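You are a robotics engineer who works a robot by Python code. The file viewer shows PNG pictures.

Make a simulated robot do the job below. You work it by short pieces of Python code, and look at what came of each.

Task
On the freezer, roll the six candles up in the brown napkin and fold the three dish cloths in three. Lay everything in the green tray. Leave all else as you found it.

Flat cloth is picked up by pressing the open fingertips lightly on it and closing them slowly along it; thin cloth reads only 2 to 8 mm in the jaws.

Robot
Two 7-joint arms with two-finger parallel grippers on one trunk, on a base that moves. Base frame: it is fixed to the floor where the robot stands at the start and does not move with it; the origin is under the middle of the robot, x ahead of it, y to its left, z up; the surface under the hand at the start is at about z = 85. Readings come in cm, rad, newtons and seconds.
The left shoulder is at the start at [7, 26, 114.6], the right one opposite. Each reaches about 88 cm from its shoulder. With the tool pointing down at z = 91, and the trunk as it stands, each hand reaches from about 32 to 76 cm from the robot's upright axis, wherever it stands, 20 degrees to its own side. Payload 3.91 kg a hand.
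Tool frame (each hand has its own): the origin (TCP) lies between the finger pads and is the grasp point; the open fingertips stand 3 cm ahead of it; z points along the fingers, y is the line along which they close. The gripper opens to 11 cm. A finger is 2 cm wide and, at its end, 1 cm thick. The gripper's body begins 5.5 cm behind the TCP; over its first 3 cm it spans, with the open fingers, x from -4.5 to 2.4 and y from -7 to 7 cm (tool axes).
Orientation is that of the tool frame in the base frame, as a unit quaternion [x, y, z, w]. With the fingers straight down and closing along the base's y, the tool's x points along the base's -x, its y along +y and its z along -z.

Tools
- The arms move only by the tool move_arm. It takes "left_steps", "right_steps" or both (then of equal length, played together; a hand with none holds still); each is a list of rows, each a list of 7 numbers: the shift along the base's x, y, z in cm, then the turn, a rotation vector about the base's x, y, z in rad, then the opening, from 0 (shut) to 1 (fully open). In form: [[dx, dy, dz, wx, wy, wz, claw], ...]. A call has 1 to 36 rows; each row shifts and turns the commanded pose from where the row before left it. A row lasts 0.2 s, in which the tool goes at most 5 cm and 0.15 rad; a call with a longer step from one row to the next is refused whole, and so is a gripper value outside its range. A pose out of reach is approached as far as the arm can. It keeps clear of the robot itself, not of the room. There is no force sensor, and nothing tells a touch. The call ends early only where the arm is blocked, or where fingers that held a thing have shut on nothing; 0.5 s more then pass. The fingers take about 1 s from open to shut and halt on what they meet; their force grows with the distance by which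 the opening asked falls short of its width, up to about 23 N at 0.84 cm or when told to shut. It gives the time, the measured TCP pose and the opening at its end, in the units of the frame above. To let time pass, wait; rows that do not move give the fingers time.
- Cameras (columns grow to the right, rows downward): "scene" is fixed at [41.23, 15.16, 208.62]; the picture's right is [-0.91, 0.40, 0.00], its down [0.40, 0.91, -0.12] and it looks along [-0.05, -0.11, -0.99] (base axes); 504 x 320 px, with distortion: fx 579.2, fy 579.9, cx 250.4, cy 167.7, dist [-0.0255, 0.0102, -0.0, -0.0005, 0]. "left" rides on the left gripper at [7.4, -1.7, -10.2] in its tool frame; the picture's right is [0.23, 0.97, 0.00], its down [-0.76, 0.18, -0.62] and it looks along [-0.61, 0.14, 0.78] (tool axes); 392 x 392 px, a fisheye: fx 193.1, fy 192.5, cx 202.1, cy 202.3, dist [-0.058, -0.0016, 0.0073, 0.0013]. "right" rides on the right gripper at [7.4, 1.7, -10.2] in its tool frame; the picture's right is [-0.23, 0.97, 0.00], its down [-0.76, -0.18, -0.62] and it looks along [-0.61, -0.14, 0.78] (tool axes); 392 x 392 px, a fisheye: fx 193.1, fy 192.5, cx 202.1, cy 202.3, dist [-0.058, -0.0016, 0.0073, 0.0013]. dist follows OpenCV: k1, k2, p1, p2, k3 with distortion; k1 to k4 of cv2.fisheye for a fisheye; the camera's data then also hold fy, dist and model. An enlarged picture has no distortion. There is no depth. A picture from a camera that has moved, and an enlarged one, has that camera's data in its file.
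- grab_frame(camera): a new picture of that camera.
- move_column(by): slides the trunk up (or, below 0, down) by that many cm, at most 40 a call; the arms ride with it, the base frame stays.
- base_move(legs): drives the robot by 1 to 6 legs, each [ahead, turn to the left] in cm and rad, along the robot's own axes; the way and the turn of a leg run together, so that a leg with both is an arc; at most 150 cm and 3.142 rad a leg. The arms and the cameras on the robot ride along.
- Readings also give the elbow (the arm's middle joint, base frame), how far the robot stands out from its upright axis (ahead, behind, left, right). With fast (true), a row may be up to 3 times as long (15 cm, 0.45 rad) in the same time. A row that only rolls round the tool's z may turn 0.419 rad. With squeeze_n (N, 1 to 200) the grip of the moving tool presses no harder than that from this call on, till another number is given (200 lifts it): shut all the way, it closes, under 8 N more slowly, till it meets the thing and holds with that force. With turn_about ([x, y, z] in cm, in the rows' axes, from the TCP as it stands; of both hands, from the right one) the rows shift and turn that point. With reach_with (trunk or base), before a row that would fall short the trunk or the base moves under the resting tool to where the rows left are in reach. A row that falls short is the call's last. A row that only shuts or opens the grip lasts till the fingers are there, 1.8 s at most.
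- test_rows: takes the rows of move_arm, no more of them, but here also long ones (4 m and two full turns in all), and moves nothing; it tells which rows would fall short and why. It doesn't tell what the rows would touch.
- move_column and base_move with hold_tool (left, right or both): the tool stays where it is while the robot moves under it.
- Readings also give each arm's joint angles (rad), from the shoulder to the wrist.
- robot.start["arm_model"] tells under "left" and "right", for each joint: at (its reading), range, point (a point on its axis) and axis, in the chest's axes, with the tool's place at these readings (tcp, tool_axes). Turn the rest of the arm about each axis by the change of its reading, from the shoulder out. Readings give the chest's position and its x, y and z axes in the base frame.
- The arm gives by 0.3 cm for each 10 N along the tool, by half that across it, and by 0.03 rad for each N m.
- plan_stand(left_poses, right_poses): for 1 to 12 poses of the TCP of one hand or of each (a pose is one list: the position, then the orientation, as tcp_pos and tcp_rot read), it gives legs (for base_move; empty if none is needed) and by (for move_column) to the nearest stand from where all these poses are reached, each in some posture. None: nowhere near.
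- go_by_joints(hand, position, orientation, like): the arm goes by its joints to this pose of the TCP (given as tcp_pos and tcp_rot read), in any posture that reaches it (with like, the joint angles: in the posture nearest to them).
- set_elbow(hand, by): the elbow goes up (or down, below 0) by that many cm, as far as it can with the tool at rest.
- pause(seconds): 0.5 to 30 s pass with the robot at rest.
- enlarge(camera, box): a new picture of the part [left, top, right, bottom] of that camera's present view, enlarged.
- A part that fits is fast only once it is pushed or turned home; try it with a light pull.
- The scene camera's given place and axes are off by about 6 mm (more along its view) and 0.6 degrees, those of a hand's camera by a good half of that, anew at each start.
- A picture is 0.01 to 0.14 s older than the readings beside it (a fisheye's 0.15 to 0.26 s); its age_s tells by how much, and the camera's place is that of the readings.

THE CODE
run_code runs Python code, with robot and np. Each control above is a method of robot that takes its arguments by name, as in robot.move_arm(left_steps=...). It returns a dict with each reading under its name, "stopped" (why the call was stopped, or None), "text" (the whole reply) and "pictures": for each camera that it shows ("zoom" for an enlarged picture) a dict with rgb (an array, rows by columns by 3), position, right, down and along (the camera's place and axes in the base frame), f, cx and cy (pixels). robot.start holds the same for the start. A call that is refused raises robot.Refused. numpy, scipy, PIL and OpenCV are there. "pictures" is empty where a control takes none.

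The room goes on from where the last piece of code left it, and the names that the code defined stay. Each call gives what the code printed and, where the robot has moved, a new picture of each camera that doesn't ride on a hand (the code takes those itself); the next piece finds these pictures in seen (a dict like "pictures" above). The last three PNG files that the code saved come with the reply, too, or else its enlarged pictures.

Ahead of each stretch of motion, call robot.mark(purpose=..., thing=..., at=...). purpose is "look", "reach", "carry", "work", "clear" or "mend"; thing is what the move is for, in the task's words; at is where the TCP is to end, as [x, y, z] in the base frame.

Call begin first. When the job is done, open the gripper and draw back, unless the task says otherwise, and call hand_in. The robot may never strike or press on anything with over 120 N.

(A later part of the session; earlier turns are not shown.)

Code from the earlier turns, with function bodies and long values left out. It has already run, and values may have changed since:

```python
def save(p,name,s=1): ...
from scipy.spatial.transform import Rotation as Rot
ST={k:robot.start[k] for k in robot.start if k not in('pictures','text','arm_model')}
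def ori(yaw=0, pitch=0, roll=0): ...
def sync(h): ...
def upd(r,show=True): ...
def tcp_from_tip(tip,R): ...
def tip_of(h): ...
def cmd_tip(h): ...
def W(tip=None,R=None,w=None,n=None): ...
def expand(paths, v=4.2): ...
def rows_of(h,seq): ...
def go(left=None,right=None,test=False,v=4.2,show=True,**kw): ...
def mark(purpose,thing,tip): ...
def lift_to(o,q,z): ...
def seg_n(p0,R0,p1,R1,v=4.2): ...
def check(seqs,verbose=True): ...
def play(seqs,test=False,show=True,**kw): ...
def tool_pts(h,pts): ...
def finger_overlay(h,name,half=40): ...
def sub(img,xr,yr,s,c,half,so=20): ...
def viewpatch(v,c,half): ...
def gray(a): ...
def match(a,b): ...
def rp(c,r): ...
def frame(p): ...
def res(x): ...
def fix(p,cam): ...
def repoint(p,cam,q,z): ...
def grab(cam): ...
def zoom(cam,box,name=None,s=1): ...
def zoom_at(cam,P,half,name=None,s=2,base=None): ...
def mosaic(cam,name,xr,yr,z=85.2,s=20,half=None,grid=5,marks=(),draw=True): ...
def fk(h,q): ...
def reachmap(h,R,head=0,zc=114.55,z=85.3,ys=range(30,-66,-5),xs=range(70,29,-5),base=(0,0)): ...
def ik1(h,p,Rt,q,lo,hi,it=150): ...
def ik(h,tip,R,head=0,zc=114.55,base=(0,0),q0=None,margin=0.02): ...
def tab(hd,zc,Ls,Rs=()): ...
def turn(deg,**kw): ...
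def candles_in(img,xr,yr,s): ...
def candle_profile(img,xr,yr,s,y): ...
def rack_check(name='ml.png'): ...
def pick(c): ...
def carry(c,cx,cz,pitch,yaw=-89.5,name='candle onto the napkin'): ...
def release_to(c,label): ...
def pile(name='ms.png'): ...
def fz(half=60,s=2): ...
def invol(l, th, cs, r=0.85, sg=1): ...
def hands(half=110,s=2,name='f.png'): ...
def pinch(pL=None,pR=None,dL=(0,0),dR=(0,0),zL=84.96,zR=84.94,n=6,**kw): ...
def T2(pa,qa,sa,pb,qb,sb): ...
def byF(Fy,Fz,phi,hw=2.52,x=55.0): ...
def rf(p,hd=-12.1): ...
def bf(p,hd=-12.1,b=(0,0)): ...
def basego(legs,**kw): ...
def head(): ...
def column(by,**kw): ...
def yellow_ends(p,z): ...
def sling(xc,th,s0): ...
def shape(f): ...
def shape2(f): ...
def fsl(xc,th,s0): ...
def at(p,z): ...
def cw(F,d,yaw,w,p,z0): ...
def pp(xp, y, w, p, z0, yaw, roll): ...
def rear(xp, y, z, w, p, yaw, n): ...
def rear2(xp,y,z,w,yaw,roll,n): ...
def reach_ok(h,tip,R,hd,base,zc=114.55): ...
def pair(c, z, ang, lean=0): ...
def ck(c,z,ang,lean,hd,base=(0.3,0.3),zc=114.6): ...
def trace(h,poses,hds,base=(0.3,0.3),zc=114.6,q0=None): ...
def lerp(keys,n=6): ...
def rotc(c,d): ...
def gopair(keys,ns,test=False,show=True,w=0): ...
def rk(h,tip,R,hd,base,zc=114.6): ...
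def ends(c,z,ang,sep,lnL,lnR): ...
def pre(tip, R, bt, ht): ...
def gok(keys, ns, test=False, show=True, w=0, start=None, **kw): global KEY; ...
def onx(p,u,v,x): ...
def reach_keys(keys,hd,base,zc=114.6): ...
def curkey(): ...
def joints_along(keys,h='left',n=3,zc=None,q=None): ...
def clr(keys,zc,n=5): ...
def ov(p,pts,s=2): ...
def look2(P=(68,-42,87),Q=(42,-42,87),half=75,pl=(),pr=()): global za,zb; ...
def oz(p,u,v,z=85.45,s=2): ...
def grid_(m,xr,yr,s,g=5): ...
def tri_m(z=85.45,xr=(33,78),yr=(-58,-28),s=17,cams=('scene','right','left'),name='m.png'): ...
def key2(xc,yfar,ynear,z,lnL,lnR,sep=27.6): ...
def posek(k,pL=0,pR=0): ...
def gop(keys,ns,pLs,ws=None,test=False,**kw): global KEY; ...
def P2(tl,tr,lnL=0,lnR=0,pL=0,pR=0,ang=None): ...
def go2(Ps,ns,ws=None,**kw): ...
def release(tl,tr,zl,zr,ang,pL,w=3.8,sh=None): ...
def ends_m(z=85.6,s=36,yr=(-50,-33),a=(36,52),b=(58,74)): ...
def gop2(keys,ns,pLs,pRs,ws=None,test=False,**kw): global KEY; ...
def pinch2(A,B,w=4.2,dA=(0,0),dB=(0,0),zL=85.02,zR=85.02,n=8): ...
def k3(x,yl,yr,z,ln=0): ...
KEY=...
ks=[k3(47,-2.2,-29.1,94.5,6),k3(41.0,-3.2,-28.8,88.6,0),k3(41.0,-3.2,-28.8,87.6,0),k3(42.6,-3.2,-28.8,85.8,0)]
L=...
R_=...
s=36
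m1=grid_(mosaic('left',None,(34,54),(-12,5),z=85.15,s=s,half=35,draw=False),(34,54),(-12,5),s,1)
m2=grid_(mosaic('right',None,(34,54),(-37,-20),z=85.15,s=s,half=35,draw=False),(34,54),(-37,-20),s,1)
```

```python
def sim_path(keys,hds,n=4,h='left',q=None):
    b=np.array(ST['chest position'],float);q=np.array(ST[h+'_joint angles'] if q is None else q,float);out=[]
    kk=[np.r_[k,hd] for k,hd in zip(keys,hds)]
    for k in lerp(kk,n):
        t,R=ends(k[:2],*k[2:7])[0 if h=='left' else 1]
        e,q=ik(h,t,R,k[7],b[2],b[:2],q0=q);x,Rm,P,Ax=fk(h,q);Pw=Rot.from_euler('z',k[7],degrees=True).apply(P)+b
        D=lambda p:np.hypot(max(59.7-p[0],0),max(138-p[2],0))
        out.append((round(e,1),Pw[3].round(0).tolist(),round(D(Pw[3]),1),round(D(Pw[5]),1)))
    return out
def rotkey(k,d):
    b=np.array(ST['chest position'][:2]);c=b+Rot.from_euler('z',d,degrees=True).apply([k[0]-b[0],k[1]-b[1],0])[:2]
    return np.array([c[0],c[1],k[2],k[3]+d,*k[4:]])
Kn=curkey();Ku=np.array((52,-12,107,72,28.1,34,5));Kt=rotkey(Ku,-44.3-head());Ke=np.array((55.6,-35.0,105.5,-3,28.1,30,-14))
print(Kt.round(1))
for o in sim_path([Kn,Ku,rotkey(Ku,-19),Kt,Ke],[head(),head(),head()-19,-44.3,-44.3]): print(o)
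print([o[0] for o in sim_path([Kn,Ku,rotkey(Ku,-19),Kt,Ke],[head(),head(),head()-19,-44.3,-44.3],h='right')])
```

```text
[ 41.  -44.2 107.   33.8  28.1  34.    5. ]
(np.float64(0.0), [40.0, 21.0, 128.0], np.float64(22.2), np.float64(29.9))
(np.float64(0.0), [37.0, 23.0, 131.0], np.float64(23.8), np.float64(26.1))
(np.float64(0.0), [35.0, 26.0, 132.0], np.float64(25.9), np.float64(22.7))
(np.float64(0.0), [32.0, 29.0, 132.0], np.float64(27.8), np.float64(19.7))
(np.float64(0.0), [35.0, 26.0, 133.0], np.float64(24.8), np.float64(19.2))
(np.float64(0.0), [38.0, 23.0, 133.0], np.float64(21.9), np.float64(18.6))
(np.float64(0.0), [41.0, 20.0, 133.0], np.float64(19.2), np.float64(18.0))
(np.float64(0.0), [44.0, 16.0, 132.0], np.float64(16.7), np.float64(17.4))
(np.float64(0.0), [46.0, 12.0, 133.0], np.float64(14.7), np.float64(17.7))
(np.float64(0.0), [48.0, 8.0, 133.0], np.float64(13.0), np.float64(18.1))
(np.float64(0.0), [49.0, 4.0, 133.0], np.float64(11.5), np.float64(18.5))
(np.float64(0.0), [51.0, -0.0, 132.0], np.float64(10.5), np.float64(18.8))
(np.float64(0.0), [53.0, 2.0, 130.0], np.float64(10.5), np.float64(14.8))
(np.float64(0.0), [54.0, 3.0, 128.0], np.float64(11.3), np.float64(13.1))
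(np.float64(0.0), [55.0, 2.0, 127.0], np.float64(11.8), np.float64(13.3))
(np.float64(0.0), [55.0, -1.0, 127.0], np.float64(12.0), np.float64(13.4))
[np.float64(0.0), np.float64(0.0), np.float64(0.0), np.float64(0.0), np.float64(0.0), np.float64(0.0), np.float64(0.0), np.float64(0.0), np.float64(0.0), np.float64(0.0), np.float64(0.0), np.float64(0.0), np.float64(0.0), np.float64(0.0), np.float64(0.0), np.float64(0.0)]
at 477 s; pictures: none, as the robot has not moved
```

```python
mark('carry','grey dish cloth',(55.6,-35,105.5))
ks=[(46,-15.6,90,90,27.2,4,2),(50,-14.6,99.5,86,28.1,18,5),tuple(Ku)]
if gok(ks,[2,3,3],test=True,start=Kn):
    gok(ks,[2,3,3],start=Kn)
    look2(tuple(tip_of('left')-[0,0,8]),tuple(tip_of('right')-[0,0,8]),80)
    mosaic('scene','m.png',(33,70),(-40,10),z=95,s=20)
```

```text
8 rows: every row is in reach
t 479.4 stop: None
  left [54.74, 1.92, 109.64] cmd [ 54.75   1.88 109.49] dang 0.008 w 0.22 elb [32.4, 28.8, 132.5] q [ 2.5   0.58 -1.96  2.05 -1.14  0.19  1.29]
  right [47.41, -25.08, 110.18] cmd [ 47.41 -25.28 109.99] dang 0.010 w 0.22 elb [27.2, -43.2, 136.4] q [ 2.52  0.12 -2.    1.64 -1.22  0.82  1.68]
at 483 s; pictures: scene, f.png, m.png
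```

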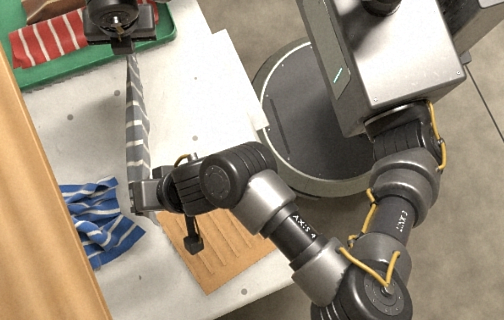

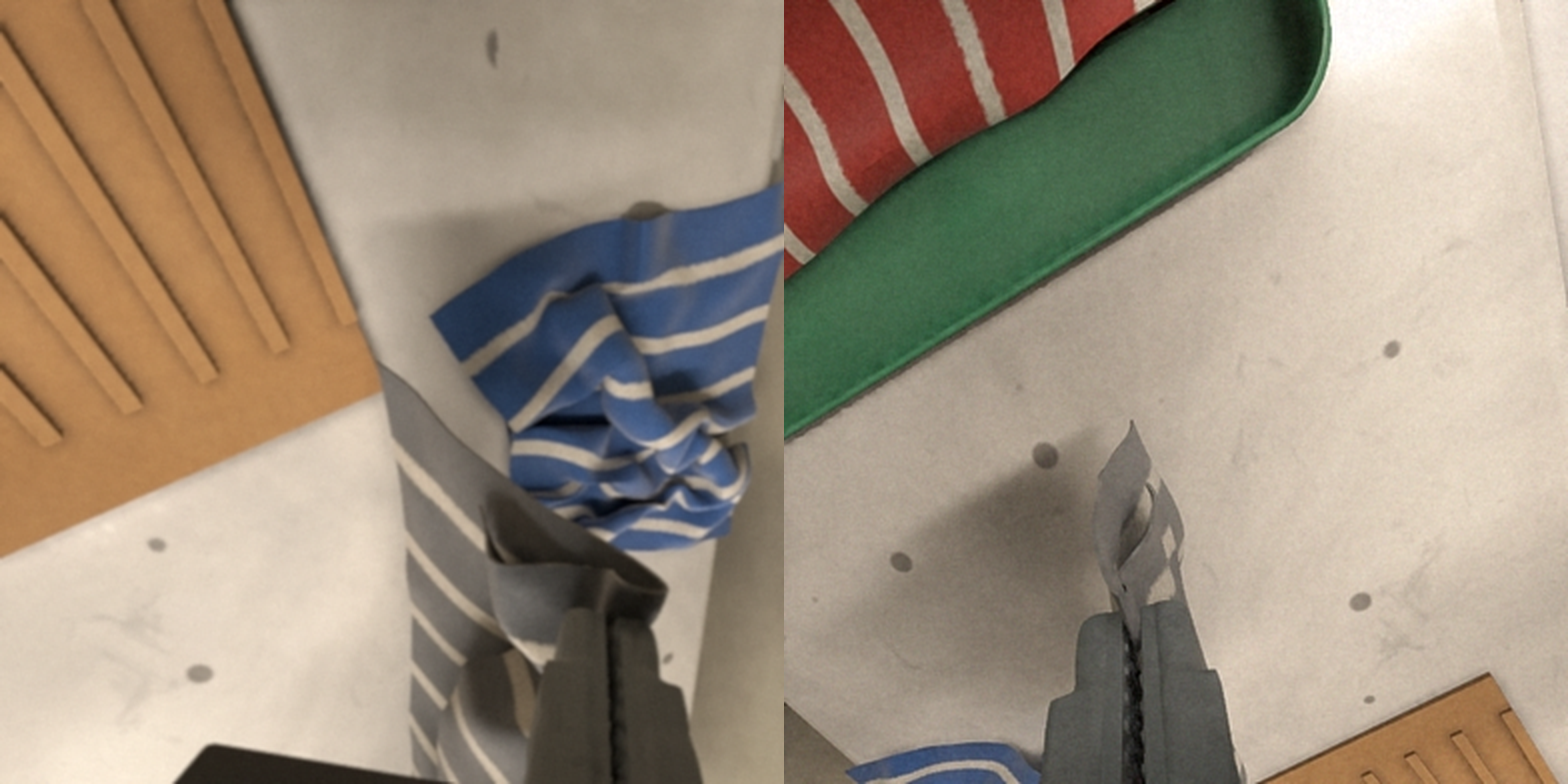

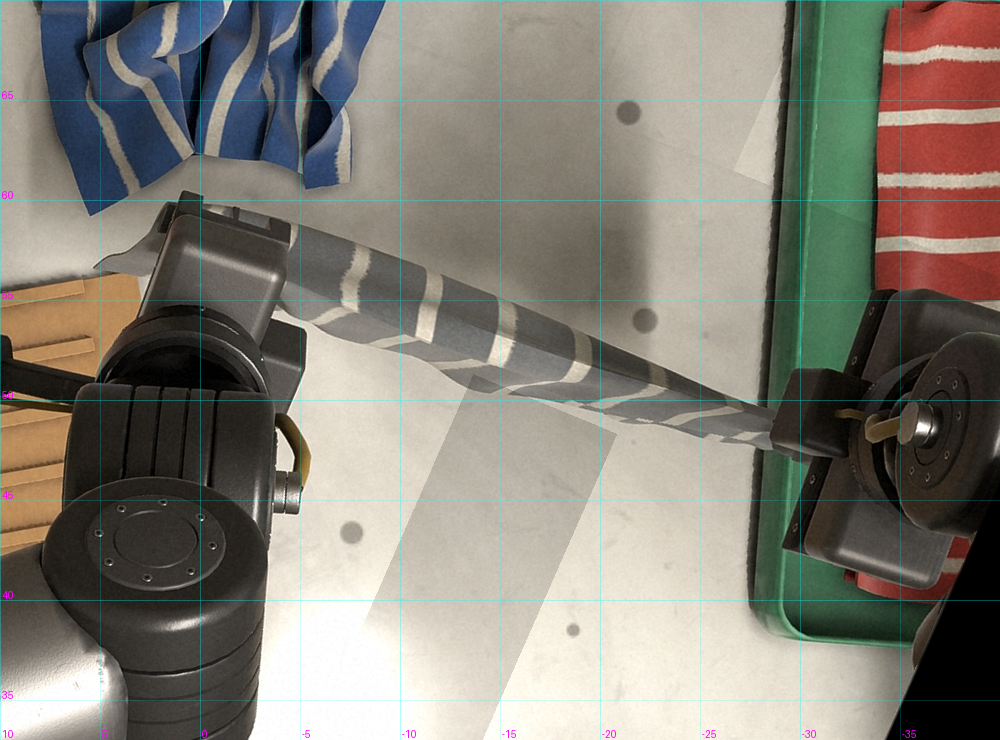

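```python
za=zoom_at('left',tip_of('left')+[-1,-3,-4],55);zs=zoom_at('scene',[54,-5,103],48)
A=ov(za,[]);B=ov(zs,[]);B2=np.zeros((784,B.shape[1],3),'uint8');B2[:B.shape[0]]=B
save(np.hstack([A,B2]),'f.png');print(za['position'])
a=grab('left');b=grab('right');save(np.hstack([a['rgb'],b['rgb']]),'f2.png',2)
```

```text
[ 49.58720827  11.54938431 117.59443705]
at 483 s; pictures: f.png, f2.png
```

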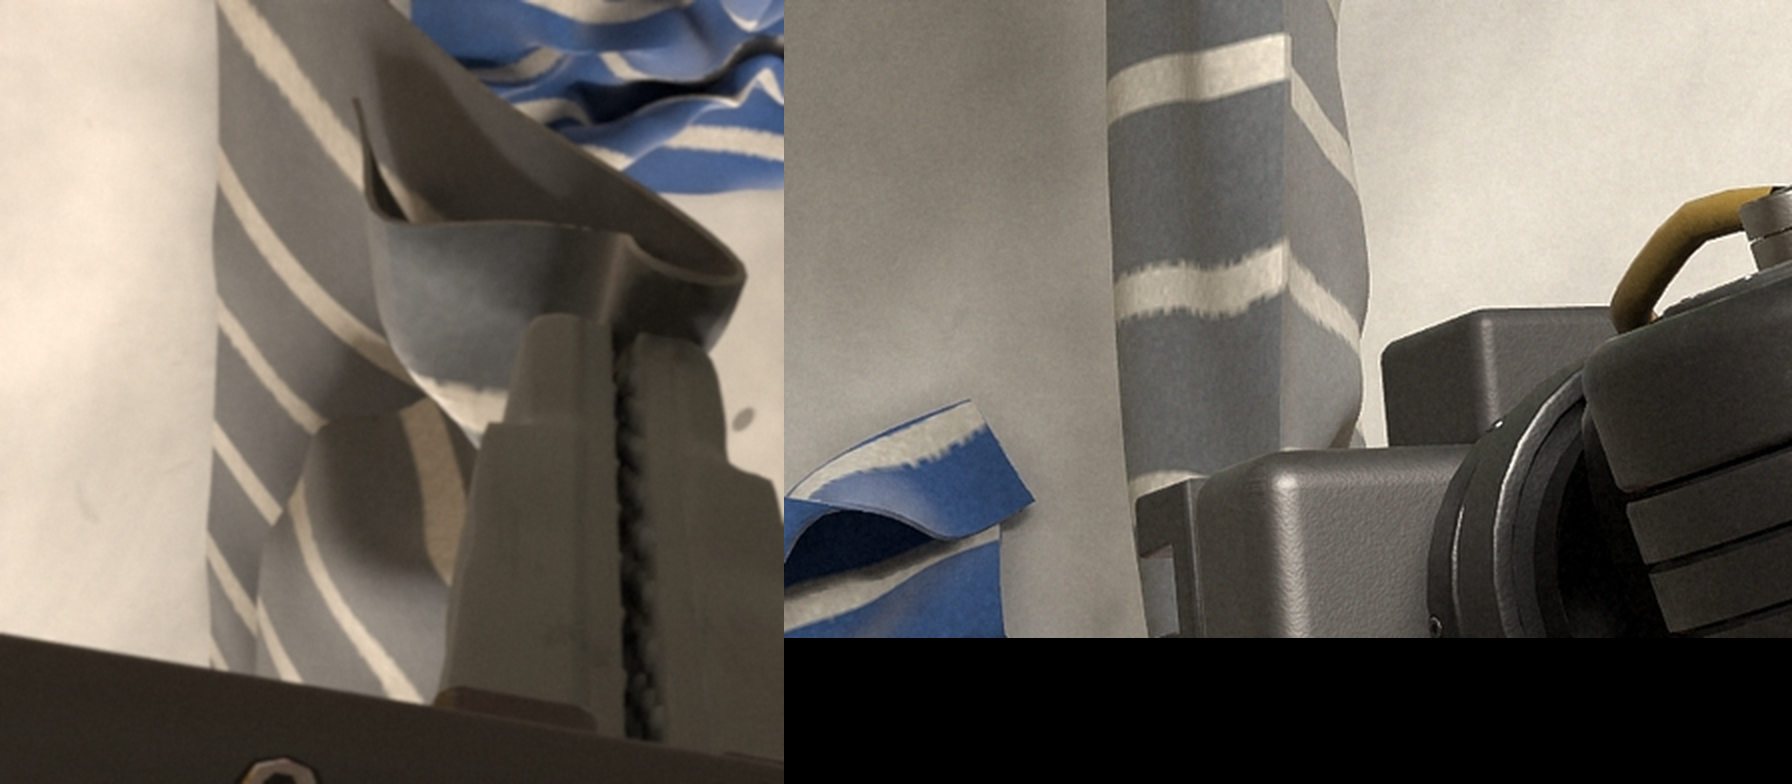

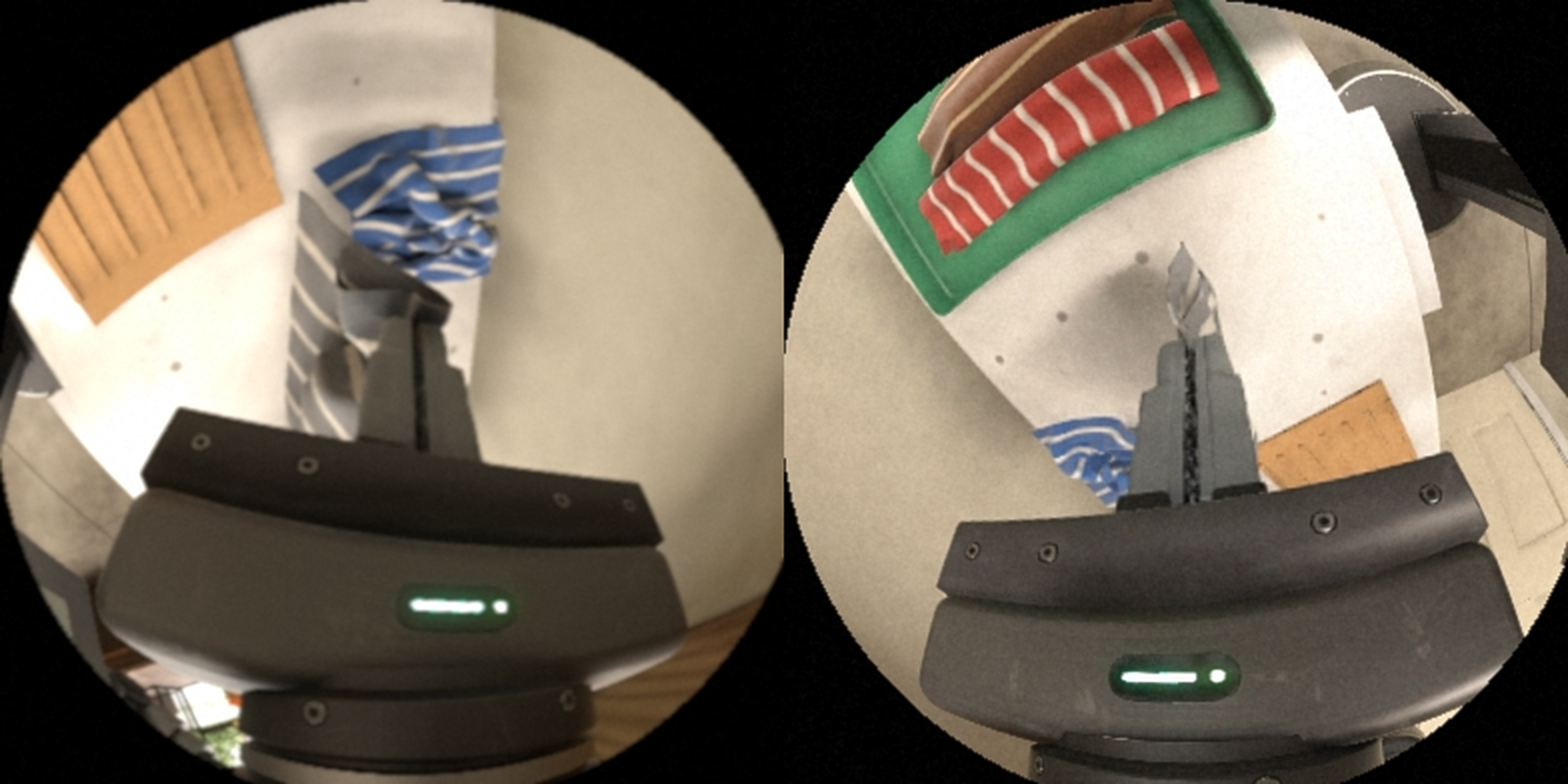

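```python
basego([[0,-44.3-head()]])
Kt=curkey();print(Kt.round(1),ST['left_elbow'],ST['left_grip_width'],ST['right_grip_width'])
Km=Kt+(Ke-Kt)*.5;Km[2]=107;Km[6]=-10
Ke=np.array(key2(55.8,-35.3,-34.2,106.3,30,-15,28.1))
print(gok([Km,Ke],[4,4],test=True,start=Kt))
```

```text
base [0.3, -11.99, -0.776] None [0.1, -12.19, 106.49] -44.34
[ 41.  -44.1 107.2  33.7  27.9  34.1   5.3] [50.9, 0.1, 132.4] 0.22 0.22
8 rows: every row is in reach
True
at 486 s; pictures: scene
```

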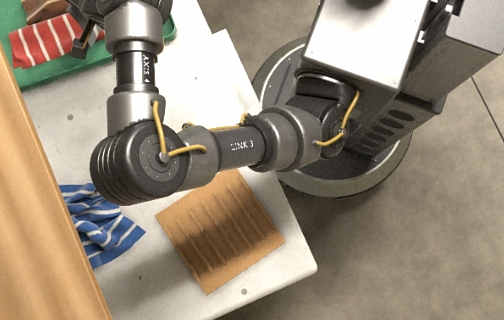

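```python
Km[4]=Ke[4]=27.95
gok([Km,Ke],[4,4],start=Kt)
look2((69,-37,93),(42,-37,93),80);tri_m(z=86.5)
```

```text
t 488.4 stop: None
  left [69.83, -33.73, 108.96] cmd [ 69.82 -33.8  108.9 ] dang 0.003 w 0.22 elb [55.0, -0.4, 127.2] q [ 2.34  0.65 -2.21  1.28 -1.01  0.72 -0.03]
  right [41.86, -34.96, 109.22] cmd [ 41.81 -34.98 109.2 ] dang 0.002 w 0.22 elb [15.0, -44.1, 130.6] q [ 2.35 -0.29 -1.88  1.07 -1.21  1.11  2.35]
at 491 s; pictures: scene, f.png, m.png
```

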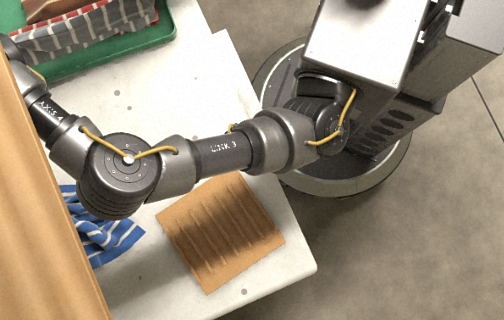

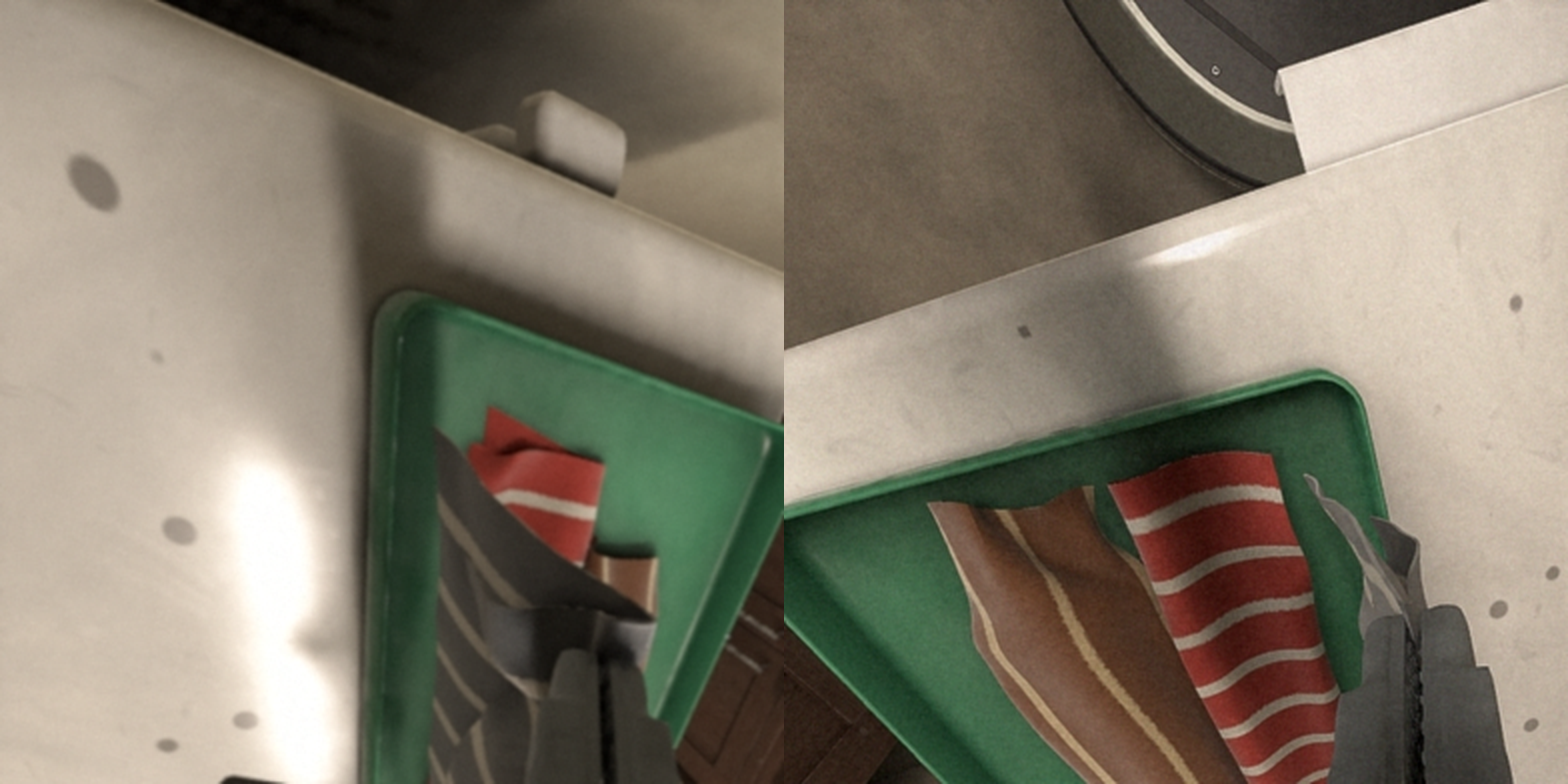

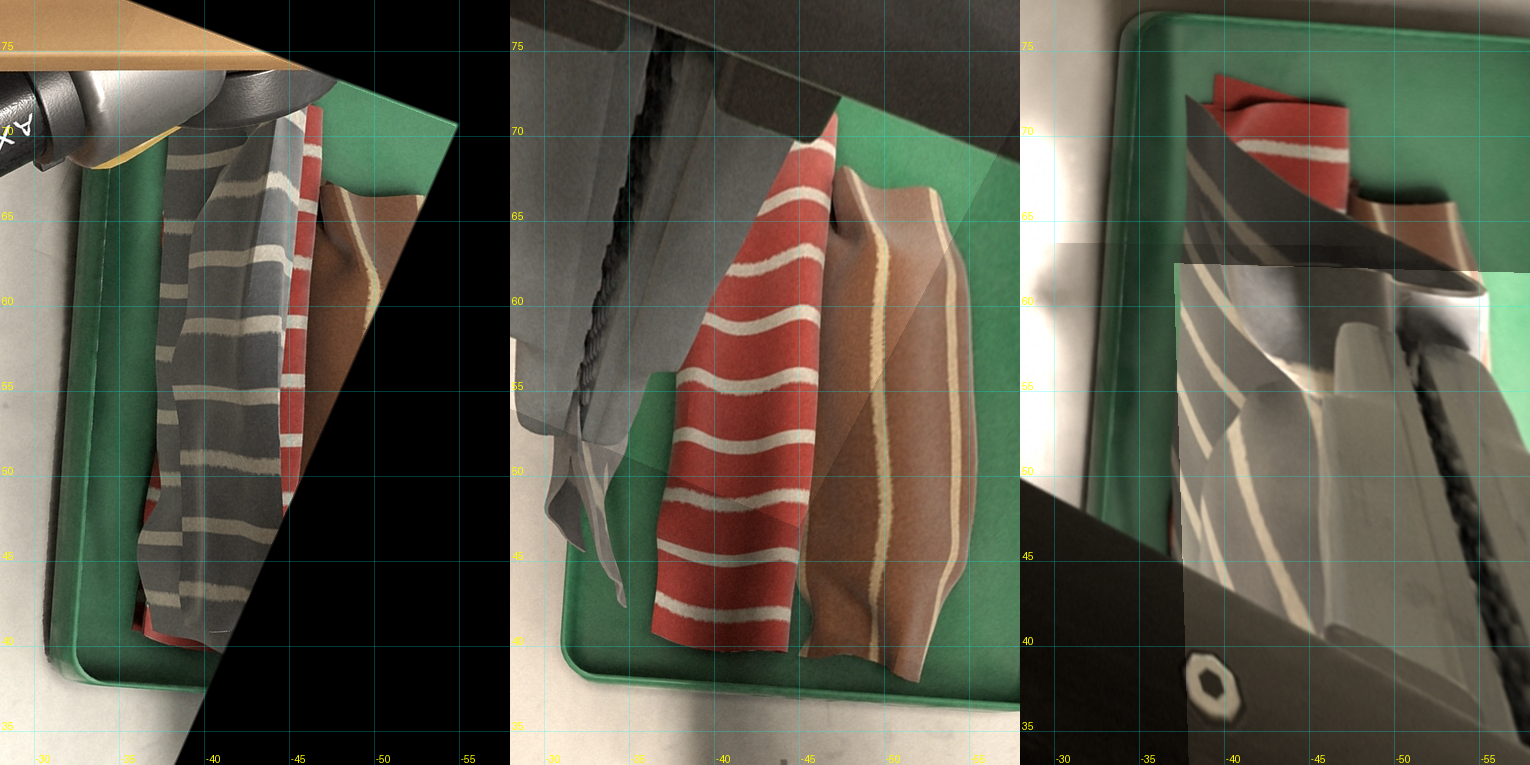

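```python
S_=27.95;mark('work','grey dish cloth',(55.3,-47,93.3))
ks=[key2(55.1,-36.6,-35.0,103.0,24,-13,S_),key2(55.1,-40.4,-38.7,100.4,21,-11,S_),key2(55.2,-43.2,-41.3,97.7,18,-9,S_),key2(55.3,-45.4,-43.4,95.2,15,-7,S_)]
if gop(ks,[3,1,2,3],[0,0,0,0],test=True):
    gop(ks,[3,1,2,3],[0,0,0,0])
    look2((69,-41,87),(41,-41,87),70);tri_m(z=86.3)
```

```text
9 rows: every row is in reach
t 493.3 stop: None
  left [69.24, -44.63, 98.14] cmd [ 69.29 -44.63  98.1 ] dang 0.003 w 0.22 elb [51.6, -18.8, 121.4] q [ 2.04  0.2  -2.38  0.78 -1.05  0.89 -0.14]
  right [41.37, -43.75, 98.27] cmd [ 41.33 -43.76  98.18] dang 0.006 w 0.22 elb [15.7, -51.0, 126.0] q [ 2.16 -0.17 -1.96  1.27 -1.17  0.78  2.38]
at 494 s; pictures: scene, f.png, m.png
```

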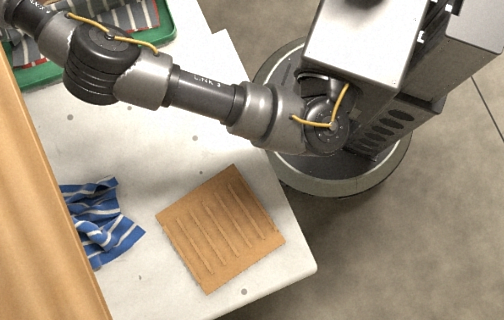

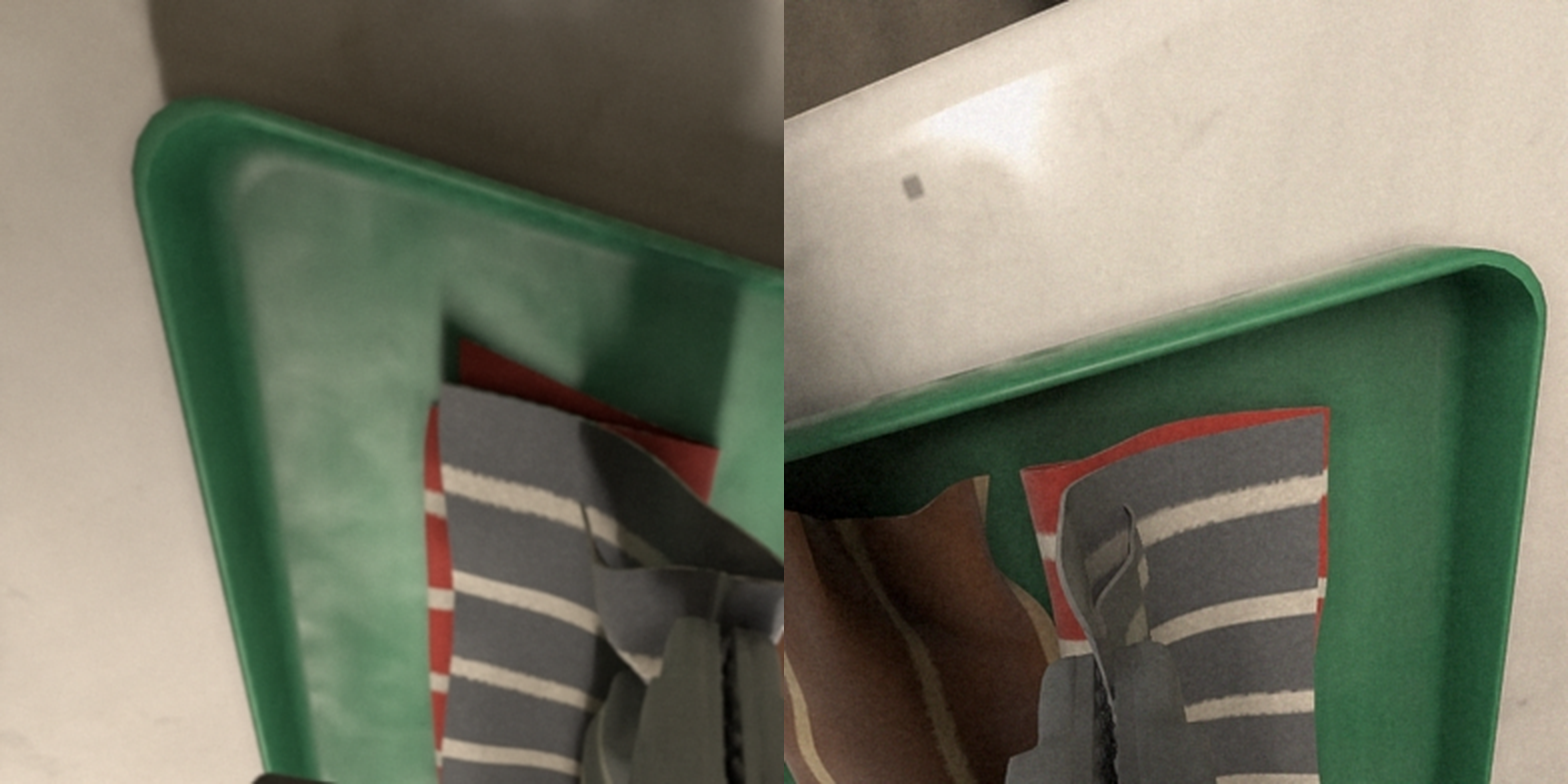

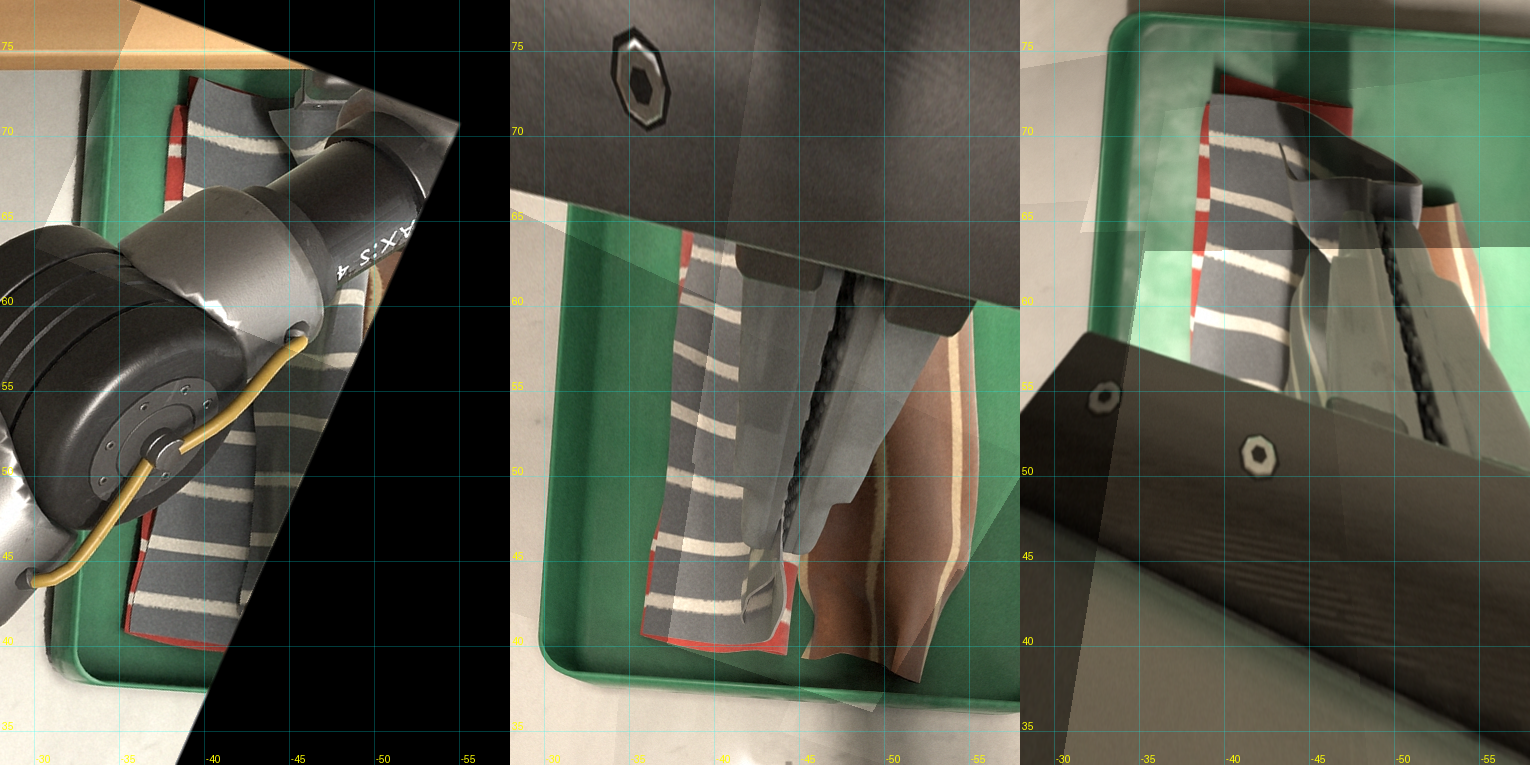

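```python
ks=[key2(55.3,-49.4,-46.1,93.3,20,-5,S_)]
if gop(ks,[4],[0],test=True):
    gop(ks,[4],[0])
    look2((69,-44,87),(41,-43,87),65);tri_m(z=86.5)
```

```text
4 rows: every row is in reach
t 494.9 stop: None
  left [69.25, -48.41, 96.13] cmd [ 69.3  -48.38  96.12] dang 0.004 w 0.22 elb [51.5, -20.7, 118.7] q [ 1.96  0.16 -2.35  0.68 -0.95  0.9  -0.13]
  right [41.46, -46.44, 96.3] cmd [ 41.39 -46.36  96.29] dang 0.004 w 0.22 elb [15.9, -51.9, 124.9] q [ 2.13 -0.16 -2.    1.25 -1.17  0.74  2.37]
at 495 s; pictures: scene, f.png, m.png
```

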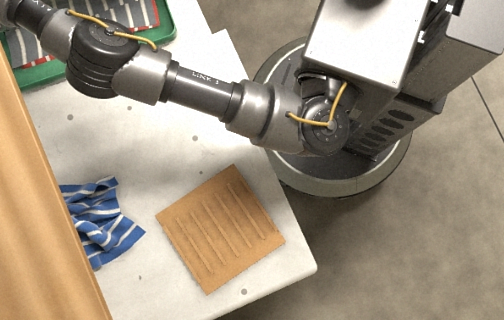

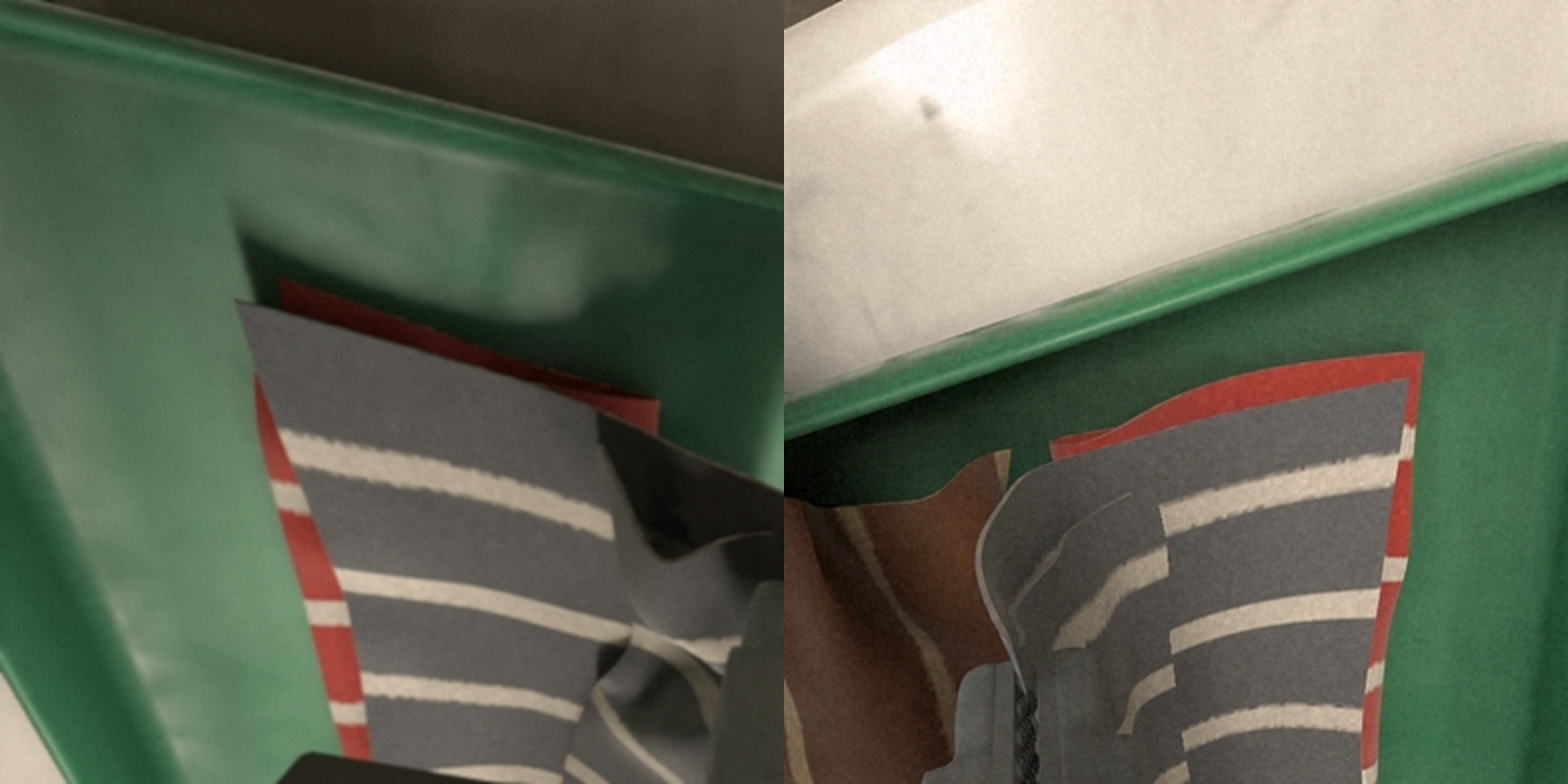

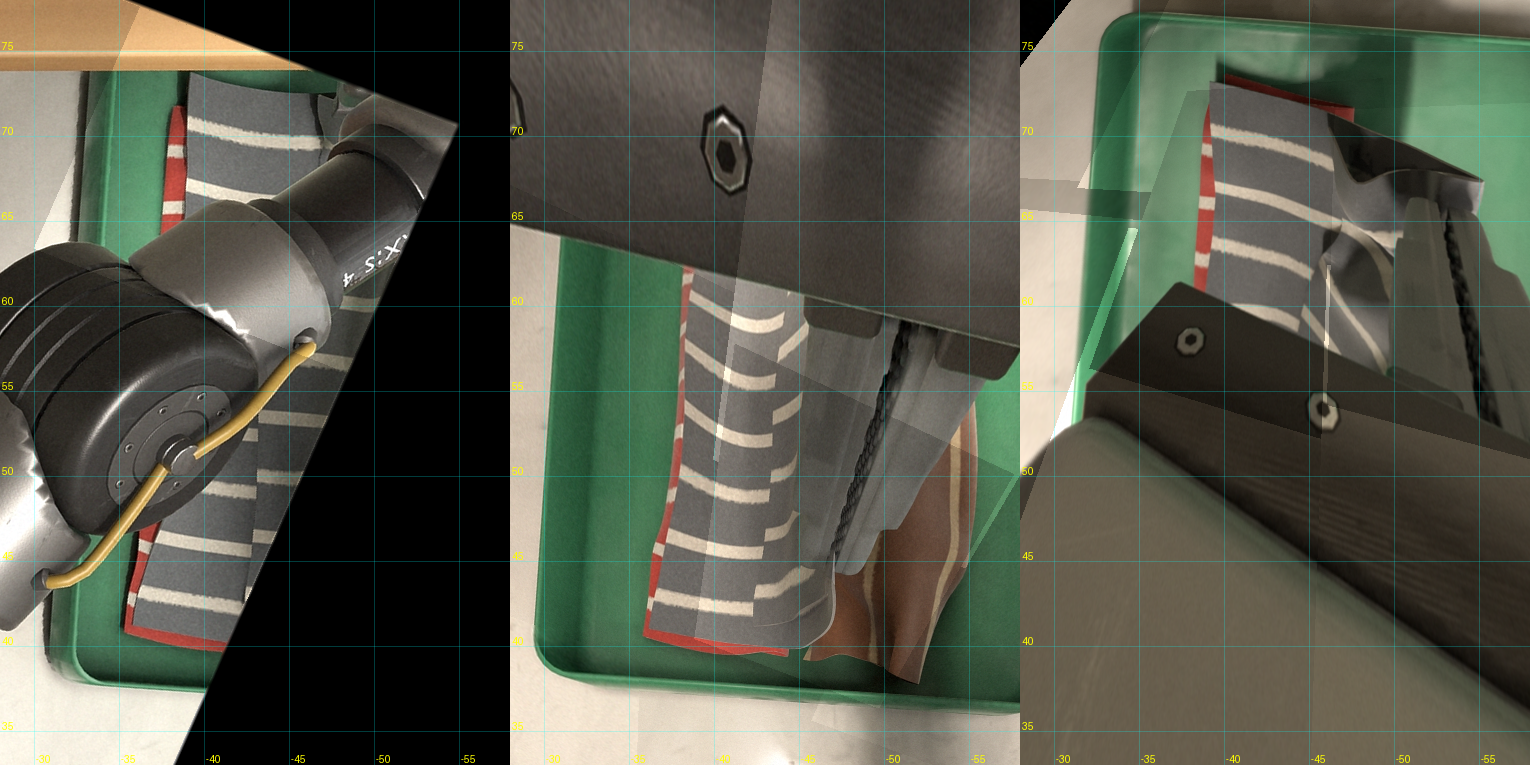

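```python
ks=[key2(55.6,-47.1,-43.9,92.3,20,-3,S_),key2(56.0,-43.9,-40.8,90.8,22,0,S_),key2(56.4,-41.4,-38.4,89.1,24,3,S_),key2(56.5,-41.0,-38.0,87.8,25,5,S_)]
if gop2(ks,[2,3,3,2],[0]*4,[-1,-2,-3,-4],test=True):
    gop2(ks,[2,3,3,2],[0]*4,[-1,-2,-3,-4])
    look2((70,-43,86),(41,-41,86),70);tri_m(z=86.6)
```

```text
10 rows: every row is in reach
t 497.6 stop: None
  left [70.51, -39.7, 90.53] cmd [ 70.53 -39.74  90.52] dang 0.004 w 0.22 elb [58.5, -7.6, 117.1] q [ 1.94  0.57 -2.11  1.2  -0.9   0.5  -0.11]
  right [42.48, -37.75, 90.84] cmd [ 42.43 -37.72  90.78] dang 0.005 w 0.22 elb [19.6, -46.4, 122.6] q [ 2.08 -0.34 -1.92  1.37 -1.19  0.47  2.63]
at 498 s; pictures: scene, f.png, m.png
```

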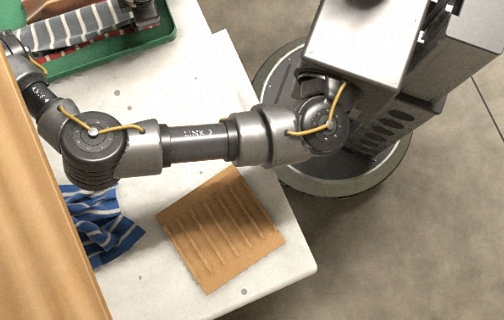

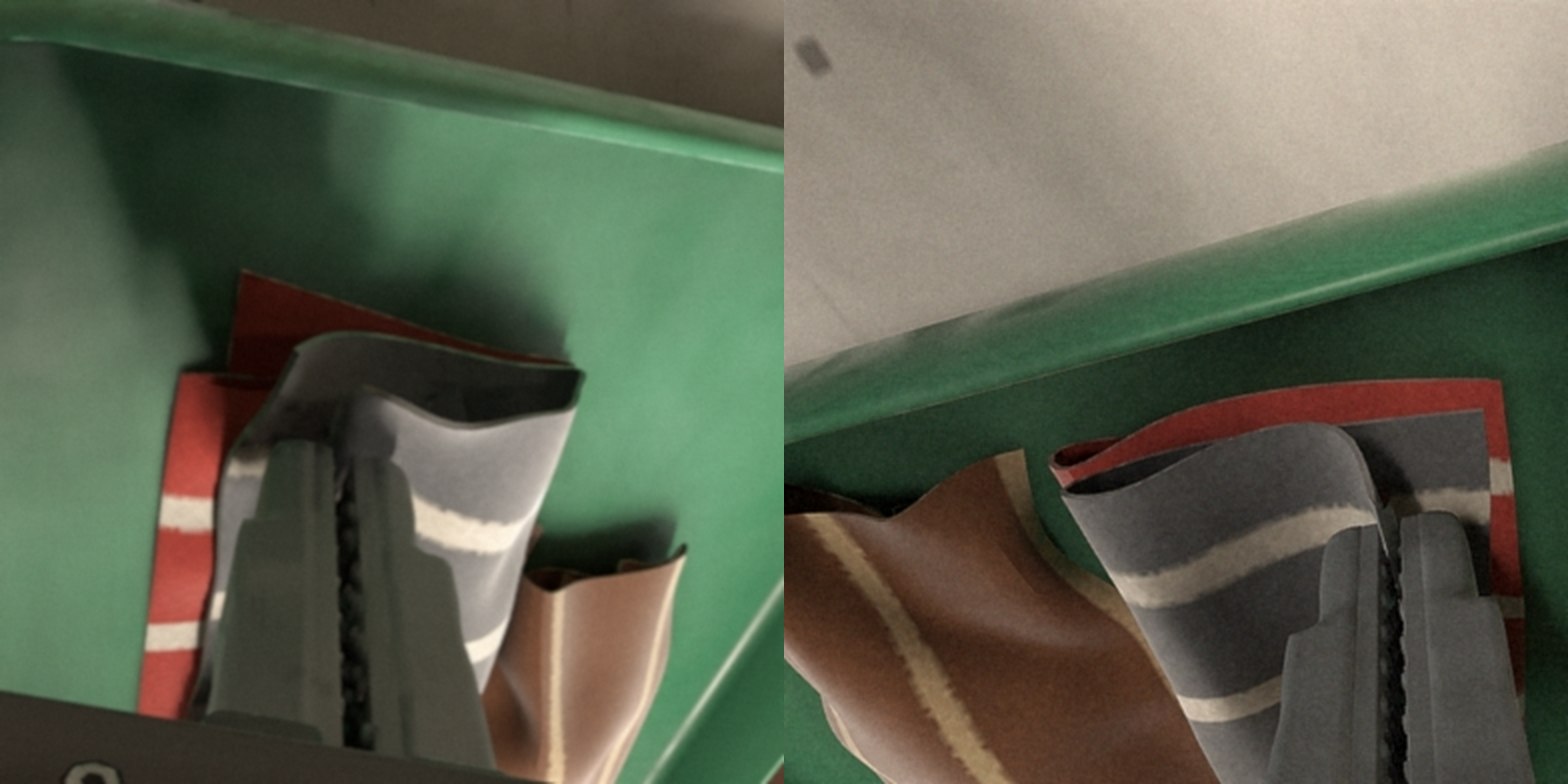

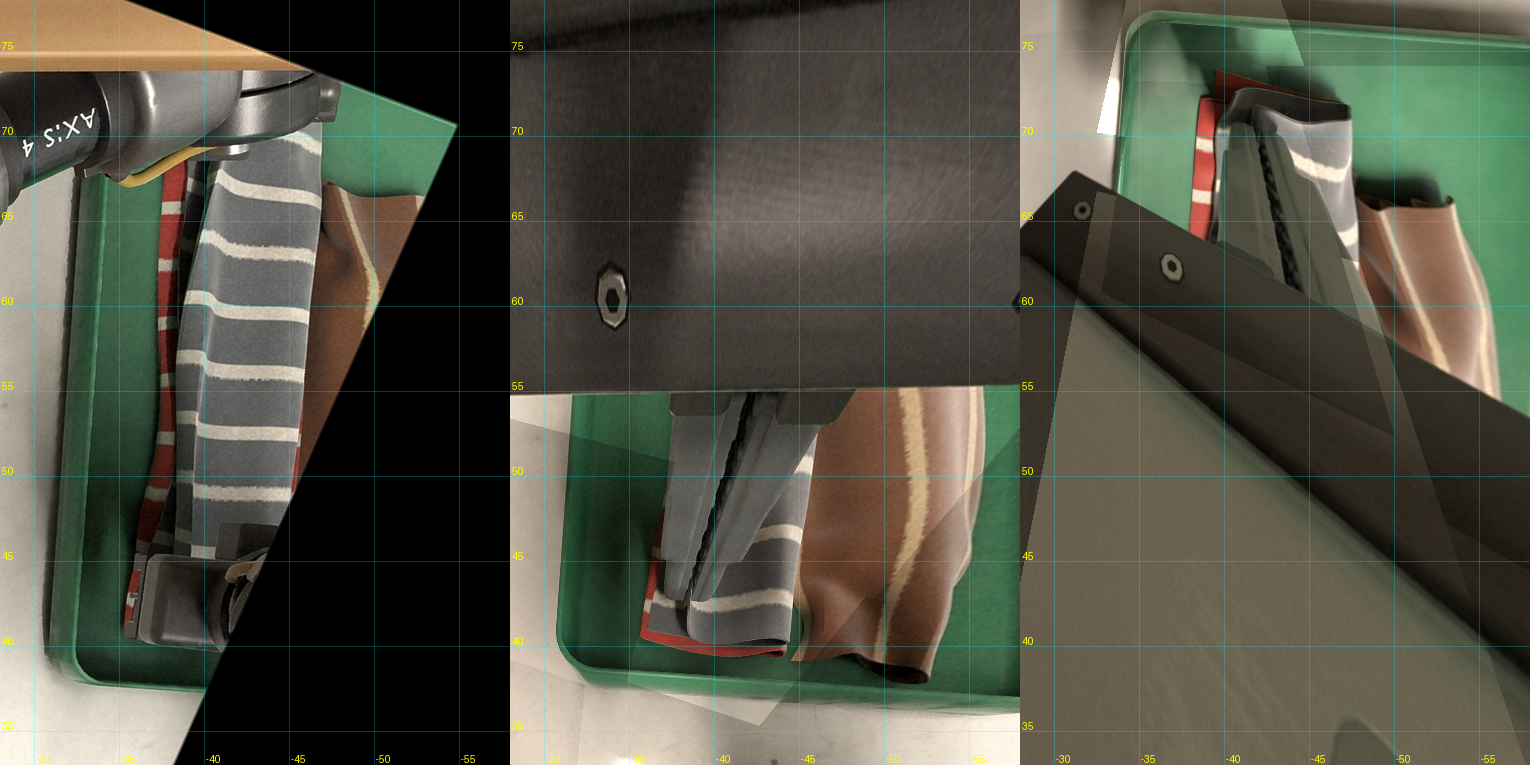

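```python
za=zoom_at('left',[71.5,-42.5,87],38);zs=zoom_at('scene',[66,-41,87],42)
A=ov(za,[]);B=ov(zs,[]);B2=np.zeros((784,B.shape[1],3),'uint8');B2[:B.shape[0]]=B
A=np.clip(255*(A/255.)**.7,0,255).astype('uint8')
save(np.hstack([A,B2]),'f.png');print(za['position'])
```

```text
[ 78.62008377 -34.22963995  99.53754974]
at 498 s; pictures: f.png
```

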